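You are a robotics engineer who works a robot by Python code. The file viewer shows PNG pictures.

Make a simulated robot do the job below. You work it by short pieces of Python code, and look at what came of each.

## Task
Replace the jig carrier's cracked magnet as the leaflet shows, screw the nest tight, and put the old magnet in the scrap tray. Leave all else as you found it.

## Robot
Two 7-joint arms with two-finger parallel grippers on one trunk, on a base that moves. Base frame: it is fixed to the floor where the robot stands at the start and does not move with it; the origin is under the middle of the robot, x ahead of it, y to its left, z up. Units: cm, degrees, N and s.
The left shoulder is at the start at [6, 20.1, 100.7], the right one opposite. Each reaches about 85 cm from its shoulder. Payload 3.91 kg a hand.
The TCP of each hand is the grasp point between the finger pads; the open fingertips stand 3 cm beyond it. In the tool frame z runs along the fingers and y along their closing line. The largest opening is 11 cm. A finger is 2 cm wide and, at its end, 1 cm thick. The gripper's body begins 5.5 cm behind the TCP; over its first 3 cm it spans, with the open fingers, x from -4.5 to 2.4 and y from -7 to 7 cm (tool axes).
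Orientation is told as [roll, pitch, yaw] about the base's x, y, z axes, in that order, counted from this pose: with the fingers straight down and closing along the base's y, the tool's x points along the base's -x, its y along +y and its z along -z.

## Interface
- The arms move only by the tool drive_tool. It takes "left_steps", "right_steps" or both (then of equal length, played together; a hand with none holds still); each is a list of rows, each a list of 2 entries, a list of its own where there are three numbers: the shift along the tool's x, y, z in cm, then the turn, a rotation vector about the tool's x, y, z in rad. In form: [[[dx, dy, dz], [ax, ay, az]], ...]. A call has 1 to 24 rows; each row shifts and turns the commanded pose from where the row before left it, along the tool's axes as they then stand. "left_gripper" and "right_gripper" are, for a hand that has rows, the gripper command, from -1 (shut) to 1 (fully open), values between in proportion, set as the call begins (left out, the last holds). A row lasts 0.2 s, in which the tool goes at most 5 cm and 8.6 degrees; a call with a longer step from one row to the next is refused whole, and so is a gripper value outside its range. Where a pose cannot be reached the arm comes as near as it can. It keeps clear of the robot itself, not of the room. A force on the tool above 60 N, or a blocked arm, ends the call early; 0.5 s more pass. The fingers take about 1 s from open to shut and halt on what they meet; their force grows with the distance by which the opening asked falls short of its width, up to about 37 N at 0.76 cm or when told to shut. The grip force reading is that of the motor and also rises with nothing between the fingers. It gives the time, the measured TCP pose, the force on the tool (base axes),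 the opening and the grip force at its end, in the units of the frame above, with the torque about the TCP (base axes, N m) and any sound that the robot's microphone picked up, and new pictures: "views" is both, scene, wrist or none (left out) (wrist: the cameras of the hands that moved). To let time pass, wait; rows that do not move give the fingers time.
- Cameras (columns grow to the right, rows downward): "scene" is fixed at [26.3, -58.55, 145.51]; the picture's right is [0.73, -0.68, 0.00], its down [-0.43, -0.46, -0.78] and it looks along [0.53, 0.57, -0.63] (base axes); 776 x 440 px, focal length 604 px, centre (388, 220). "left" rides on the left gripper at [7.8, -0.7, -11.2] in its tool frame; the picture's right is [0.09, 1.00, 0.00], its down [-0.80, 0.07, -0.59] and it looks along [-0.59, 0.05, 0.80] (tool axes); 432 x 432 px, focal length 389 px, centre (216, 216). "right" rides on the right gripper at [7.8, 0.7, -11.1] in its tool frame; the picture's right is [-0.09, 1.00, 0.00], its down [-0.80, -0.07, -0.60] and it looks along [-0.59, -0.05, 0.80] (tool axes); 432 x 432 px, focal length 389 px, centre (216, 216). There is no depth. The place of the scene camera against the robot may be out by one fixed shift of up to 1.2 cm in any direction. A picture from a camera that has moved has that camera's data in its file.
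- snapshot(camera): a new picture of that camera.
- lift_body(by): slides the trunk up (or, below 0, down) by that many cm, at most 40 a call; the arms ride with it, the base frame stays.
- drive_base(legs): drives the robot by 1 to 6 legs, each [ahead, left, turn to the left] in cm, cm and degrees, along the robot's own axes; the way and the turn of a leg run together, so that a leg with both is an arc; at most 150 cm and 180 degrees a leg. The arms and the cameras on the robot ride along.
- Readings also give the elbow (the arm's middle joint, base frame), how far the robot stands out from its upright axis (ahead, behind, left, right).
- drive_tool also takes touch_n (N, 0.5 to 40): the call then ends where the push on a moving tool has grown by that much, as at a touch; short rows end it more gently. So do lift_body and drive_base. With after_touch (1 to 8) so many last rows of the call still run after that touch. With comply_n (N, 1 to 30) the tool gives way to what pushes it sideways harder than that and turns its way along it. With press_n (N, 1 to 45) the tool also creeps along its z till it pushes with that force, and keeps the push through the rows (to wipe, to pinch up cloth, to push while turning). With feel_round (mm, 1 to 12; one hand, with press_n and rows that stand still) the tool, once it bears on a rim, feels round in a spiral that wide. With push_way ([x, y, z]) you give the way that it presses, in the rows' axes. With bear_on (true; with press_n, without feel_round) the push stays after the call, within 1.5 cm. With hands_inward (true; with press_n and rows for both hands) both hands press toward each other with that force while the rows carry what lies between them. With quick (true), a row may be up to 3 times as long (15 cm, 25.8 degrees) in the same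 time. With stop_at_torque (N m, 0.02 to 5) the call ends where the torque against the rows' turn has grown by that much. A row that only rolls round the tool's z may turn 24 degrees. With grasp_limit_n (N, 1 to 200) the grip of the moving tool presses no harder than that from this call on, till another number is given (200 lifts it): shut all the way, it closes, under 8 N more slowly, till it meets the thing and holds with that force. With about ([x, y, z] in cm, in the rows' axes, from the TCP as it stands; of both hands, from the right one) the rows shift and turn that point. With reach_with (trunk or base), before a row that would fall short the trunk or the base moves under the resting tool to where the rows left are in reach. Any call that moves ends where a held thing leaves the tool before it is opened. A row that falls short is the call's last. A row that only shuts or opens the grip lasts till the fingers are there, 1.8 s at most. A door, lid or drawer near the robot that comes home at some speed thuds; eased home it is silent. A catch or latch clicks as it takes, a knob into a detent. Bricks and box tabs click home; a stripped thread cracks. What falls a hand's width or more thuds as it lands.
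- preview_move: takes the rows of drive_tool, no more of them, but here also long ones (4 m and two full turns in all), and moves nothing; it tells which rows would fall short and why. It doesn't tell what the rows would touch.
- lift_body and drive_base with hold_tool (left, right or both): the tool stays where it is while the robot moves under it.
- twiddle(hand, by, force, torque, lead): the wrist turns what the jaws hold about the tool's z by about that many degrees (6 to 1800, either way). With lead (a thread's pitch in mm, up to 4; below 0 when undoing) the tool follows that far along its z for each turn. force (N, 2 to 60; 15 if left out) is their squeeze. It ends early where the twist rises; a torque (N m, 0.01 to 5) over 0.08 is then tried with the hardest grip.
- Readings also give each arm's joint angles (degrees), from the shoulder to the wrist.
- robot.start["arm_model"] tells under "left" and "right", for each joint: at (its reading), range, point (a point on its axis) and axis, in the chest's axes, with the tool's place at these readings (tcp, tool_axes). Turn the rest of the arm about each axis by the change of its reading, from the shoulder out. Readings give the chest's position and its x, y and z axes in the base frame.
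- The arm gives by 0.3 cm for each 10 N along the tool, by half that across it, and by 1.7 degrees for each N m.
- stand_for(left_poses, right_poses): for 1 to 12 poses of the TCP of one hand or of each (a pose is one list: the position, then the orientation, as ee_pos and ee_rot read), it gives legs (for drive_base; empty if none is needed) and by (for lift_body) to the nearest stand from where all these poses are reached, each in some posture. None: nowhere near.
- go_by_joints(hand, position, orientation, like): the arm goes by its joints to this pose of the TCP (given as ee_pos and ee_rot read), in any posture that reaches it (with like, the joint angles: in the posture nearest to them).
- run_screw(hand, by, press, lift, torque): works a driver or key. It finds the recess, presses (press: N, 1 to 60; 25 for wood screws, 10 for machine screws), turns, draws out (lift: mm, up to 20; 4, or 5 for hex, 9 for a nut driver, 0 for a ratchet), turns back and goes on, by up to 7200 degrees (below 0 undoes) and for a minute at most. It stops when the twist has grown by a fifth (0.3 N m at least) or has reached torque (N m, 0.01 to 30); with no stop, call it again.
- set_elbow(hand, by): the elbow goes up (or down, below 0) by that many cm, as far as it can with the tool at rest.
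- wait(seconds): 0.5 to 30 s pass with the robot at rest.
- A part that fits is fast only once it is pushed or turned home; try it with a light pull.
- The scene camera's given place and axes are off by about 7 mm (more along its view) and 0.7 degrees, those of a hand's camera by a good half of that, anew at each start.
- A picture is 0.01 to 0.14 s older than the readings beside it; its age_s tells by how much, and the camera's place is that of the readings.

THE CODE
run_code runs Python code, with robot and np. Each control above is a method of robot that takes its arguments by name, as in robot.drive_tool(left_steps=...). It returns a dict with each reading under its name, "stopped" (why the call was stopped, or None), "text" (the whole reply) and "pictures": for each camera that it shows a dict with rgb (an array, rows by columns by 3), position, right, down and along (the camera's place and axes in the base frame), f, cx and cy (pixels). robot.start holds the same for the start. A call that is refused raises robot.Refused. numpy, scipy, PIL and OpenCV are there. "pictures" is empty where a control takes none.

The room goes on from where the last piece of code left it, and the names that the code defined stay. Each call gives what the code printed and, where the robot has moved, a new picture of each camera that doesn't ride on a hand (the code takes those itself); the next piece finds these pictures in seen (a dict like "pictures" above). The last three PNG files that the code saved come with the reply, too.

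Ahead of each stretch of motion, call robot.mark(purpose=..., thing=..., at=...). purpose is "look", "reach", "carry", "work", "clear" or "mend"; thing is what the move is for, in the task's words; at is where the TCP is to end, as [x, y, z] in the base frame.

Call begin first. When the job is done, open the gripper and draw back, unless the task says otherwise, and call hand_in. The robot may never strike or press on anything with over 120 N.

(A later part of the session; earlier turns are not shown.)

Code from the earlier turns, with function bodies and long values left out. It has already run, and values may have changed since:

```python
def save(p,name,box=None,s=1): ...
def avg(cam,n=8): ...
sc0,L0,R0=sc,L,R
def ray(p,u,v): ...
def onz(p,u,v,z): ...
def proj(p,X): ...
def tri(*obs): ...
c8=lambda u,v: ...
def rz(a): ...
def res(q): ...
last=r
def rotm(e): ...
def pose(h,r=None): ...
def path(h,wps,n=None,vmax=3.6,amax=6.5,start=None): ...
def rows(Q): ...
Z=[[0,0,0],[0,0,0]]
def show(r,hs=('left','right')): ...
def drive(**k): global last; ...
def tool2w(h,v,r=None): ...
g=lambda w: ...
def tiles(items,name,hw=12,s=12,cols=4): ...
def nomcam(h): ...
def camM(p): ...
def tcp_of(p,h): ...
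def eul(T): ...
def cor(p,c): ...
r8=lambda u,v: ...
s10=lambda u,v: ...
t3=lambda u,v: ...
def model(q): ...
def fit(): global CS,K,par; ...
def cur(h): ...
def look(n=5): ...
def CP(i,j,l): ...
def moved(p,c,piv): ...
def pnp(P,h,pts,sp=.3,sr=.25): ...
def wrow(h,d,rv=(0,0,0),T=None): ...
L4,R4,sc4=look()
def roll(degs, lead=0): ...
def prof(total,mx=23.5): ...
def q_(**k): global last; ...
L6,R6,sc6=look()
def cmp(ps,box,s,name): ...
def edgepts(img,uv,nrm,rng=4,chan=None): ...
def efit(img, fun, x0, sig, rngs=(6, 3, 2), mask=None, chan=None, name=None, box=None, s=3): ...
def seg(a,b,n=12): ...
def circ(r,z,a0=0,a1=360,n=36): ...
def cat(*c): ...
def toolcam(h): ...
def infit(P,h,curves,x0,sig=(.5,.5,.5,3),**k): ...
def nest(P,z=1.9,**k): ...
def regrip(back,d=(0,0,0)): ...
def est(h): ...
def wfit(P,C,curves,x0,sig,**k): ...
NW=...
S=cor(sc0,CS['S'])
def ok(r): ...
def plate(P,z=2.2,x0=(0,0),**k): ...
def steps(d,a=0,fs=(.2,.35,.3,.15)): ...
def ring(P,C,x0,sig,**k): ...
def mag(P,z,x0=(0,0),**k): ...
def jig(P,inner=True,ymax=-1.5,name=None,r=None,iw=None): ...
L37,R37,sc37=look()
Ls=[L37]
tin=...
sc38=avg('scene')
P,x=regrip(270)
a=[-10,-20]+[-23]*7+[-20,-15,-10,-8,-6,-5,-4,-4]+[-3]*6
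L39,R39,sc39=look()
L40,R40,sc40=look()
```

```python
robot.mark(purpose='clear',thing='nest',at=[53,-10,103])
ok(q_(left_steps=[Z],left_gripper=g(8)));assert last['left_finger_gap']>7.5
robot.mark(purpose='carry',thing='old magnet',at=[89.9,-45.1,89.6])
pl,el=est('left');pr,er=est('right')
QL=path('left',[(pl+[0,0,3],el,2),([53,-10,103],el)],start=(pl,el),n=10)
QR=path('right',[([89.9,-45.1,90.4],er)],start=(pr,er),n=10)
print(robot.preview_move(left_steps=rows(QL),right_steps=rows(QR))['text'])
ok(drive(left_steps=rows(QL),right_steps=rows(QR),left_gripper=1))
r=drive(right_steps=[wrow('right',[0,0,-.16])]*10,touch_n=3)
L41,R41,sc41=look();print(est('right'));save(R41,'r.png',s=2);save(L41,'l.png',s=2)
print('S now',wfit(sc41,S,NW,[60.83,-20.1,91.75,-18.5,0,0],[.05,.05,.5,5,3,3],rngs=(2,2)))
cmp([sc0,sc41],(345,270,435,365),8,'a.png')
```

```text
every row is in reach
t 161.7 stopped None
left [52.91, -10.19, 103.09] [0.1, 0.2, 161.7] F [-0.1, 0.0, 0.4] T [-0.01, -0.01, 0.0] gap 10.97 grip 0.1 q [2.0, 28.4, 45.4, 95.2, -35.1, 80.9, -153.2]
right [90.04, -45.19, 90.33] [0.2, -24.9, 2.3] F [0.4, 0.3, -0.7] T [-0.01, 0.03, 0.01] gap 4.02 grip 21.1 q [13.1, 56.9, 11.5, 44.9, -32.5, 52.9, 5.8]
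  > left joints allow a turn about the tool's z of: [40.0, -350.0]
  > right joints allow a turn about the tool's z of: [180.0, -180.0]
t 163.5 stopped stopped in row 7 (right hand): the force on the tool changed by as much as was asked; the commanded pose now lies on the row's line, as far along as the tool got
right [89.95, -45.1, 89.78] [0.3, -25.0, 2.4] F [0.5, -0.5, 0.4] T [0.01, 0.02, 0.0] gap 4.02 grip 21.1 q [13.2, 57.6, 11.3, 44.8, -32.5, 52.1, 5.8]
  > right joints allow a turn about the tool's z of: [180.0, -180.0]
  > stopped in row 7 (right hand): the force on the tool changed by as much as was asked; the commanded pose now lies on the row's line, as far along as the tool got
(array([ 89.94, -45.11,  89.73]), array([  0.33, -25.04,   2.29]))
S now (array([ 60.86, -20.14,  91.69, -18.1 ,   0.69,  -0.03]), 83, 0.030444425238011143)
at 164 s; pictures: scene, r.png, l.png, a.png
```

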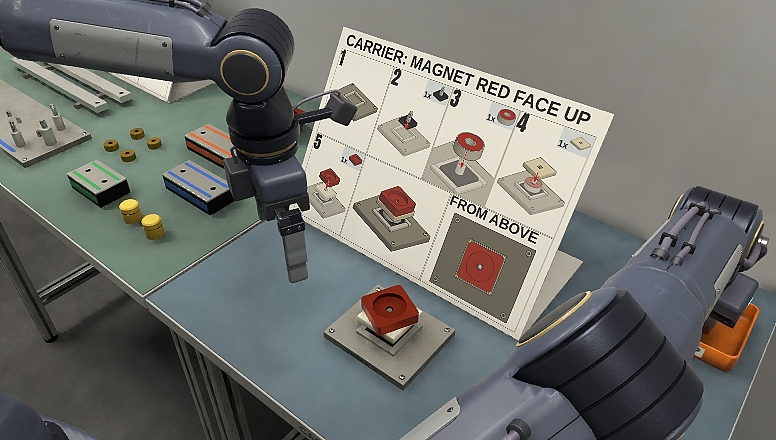

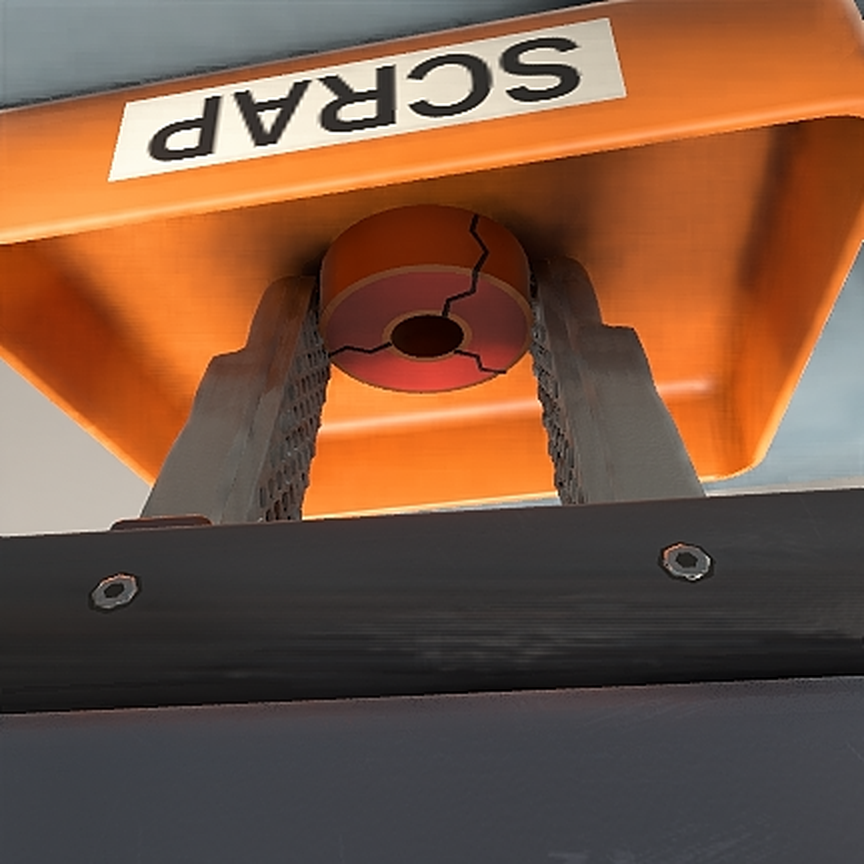

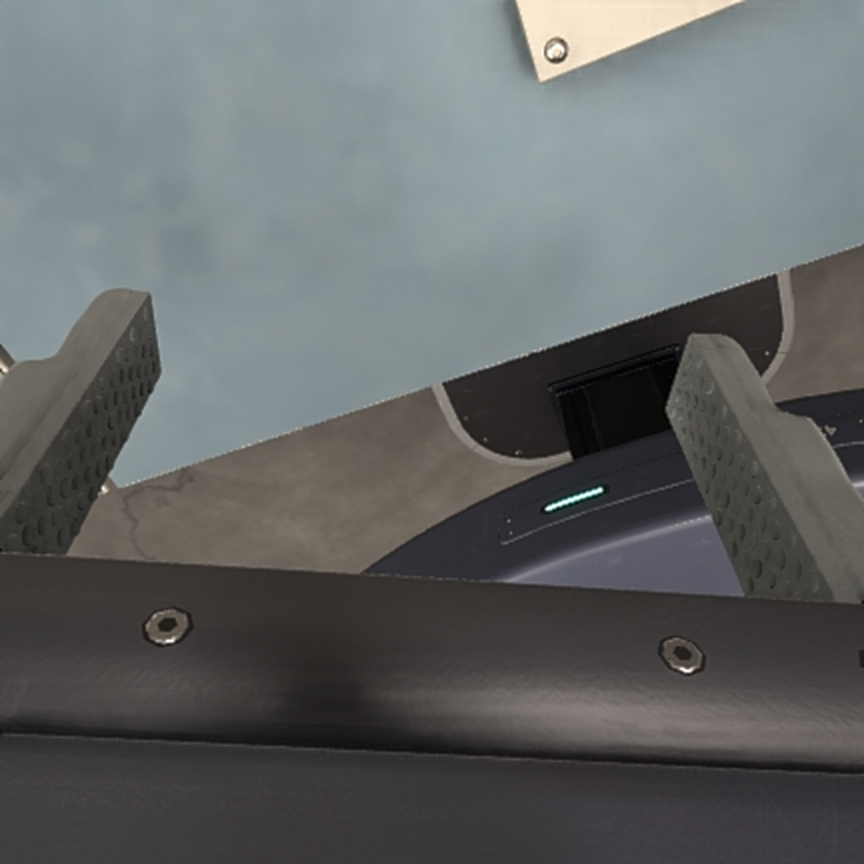

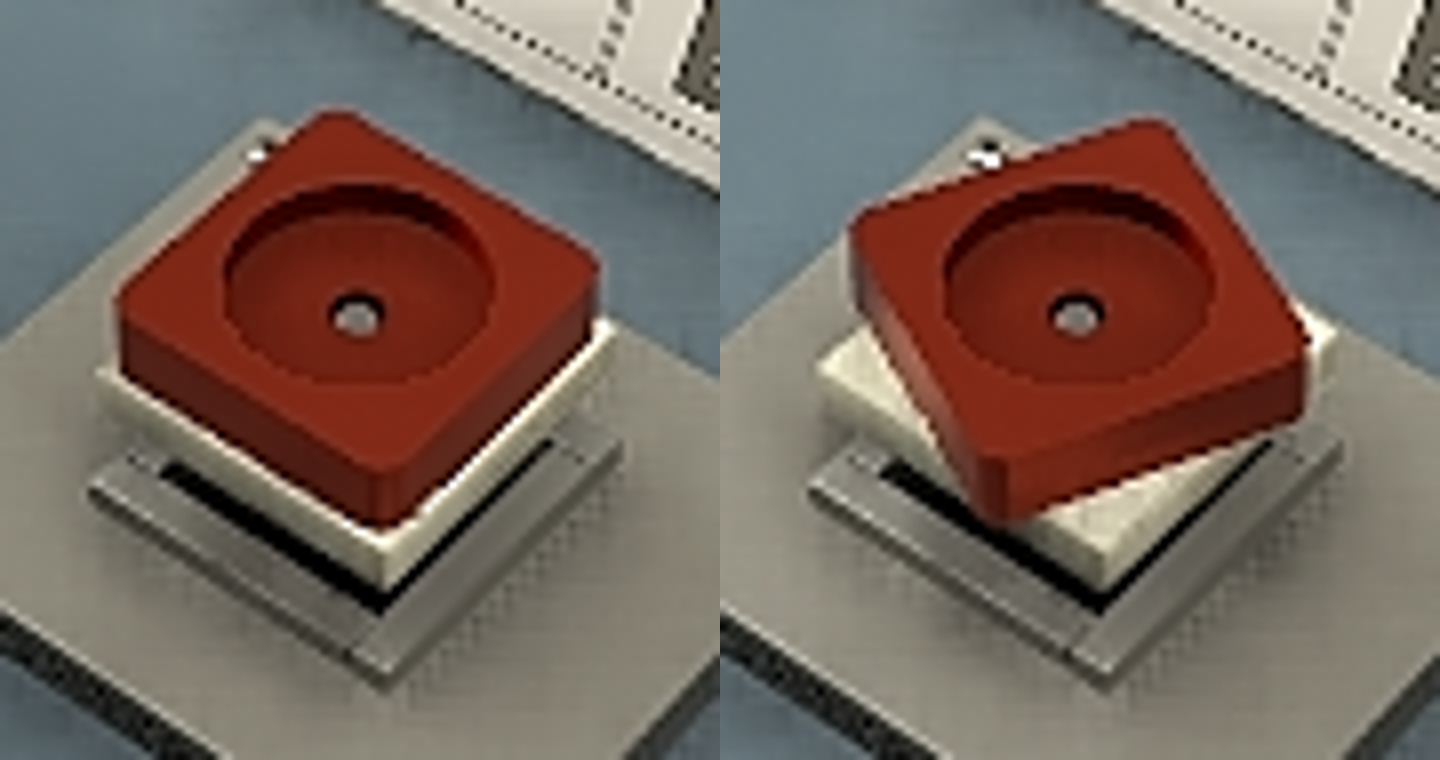

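```python
robot.mark(purpose='clear',thing='old magnet',at=[80,-46,101])
ok(q_(right_steps=[Z],right_gripper=g(6.5)));assert last['right_finger_gap']>6
pr,er=est('right')
ok(drive(right_steps=rows(path('right',[(pr+[-.7,0,4],er,1.6),([80,-46,101],er)],start=(pr,er)))))
L42,R42,sc42=look();save(R42,'r.png',s=2);save(sc42,'a.png',s=2)
```

```text
t 166.4 stopped None
right [80.12, -46.03, 100.7] [0.3, -25.0, 2.3] F [0.6, 0.0, 1.0] T [0.0, -0.02, 0.01] gap 6.54 grip 0.1 q [12.6, 32.6, 11.1, 70.1, -30.5, 53.1, 9.6]
  > right joints allow a turn about the tool's z of: [210.0, -190.0]
at 166 s; pictures: scene, r.png, a.png
```

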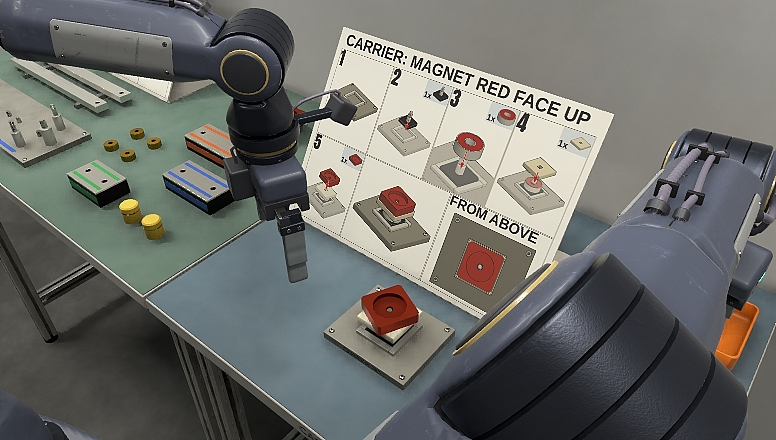

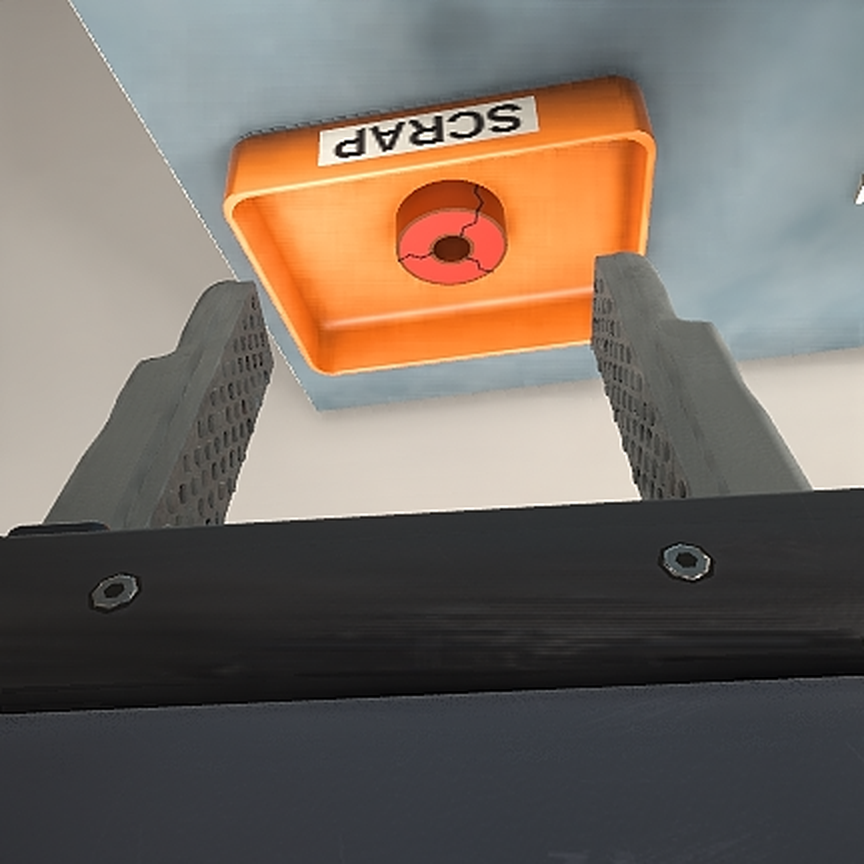

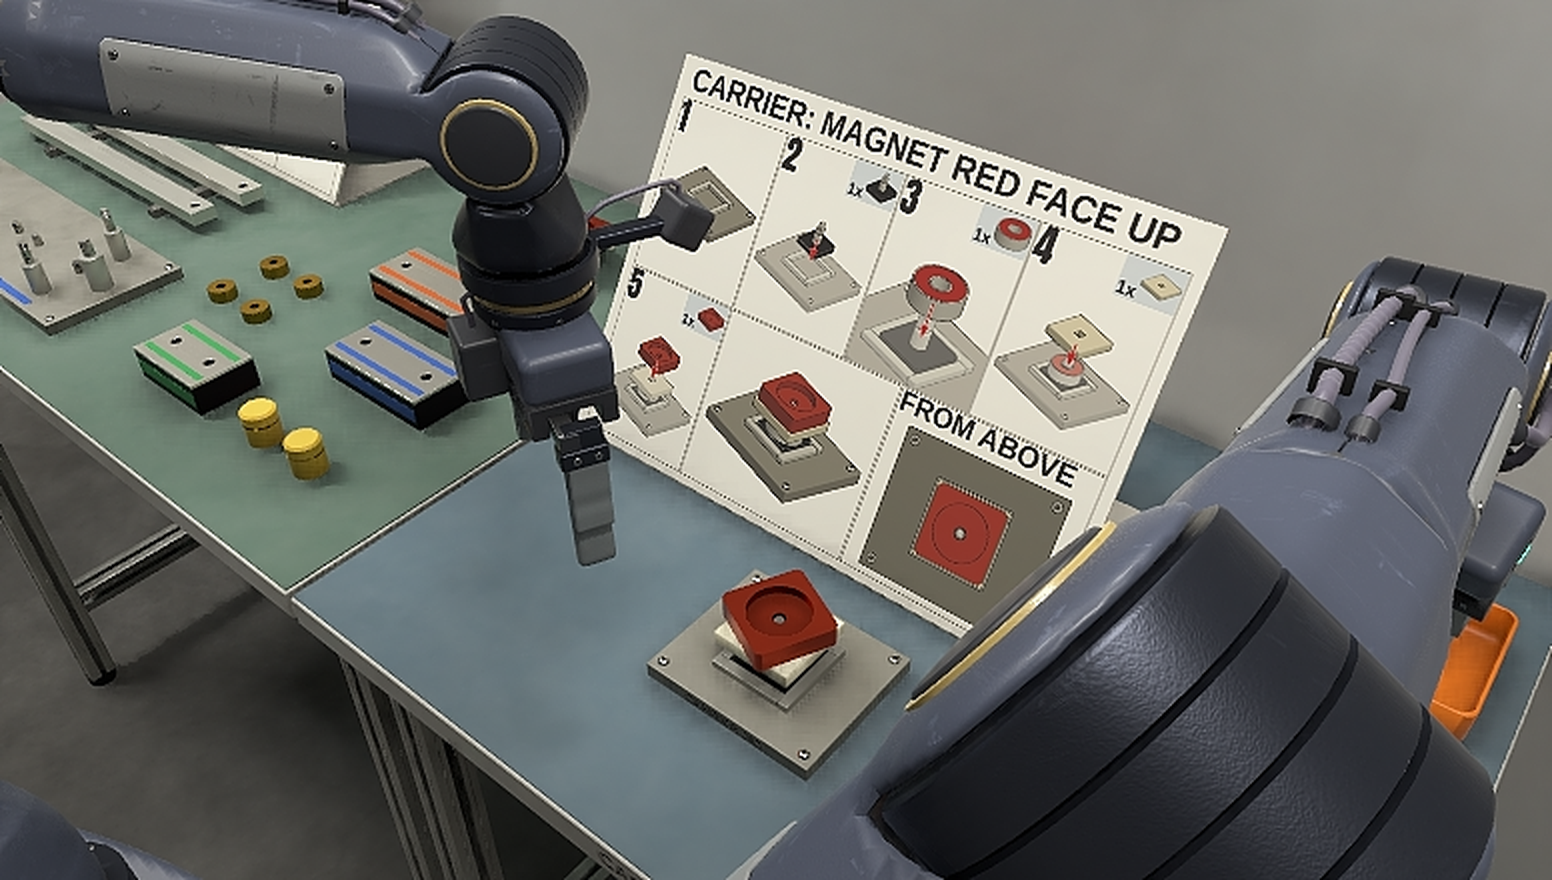

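Request:
hand_in()

```text
Handed in.
```

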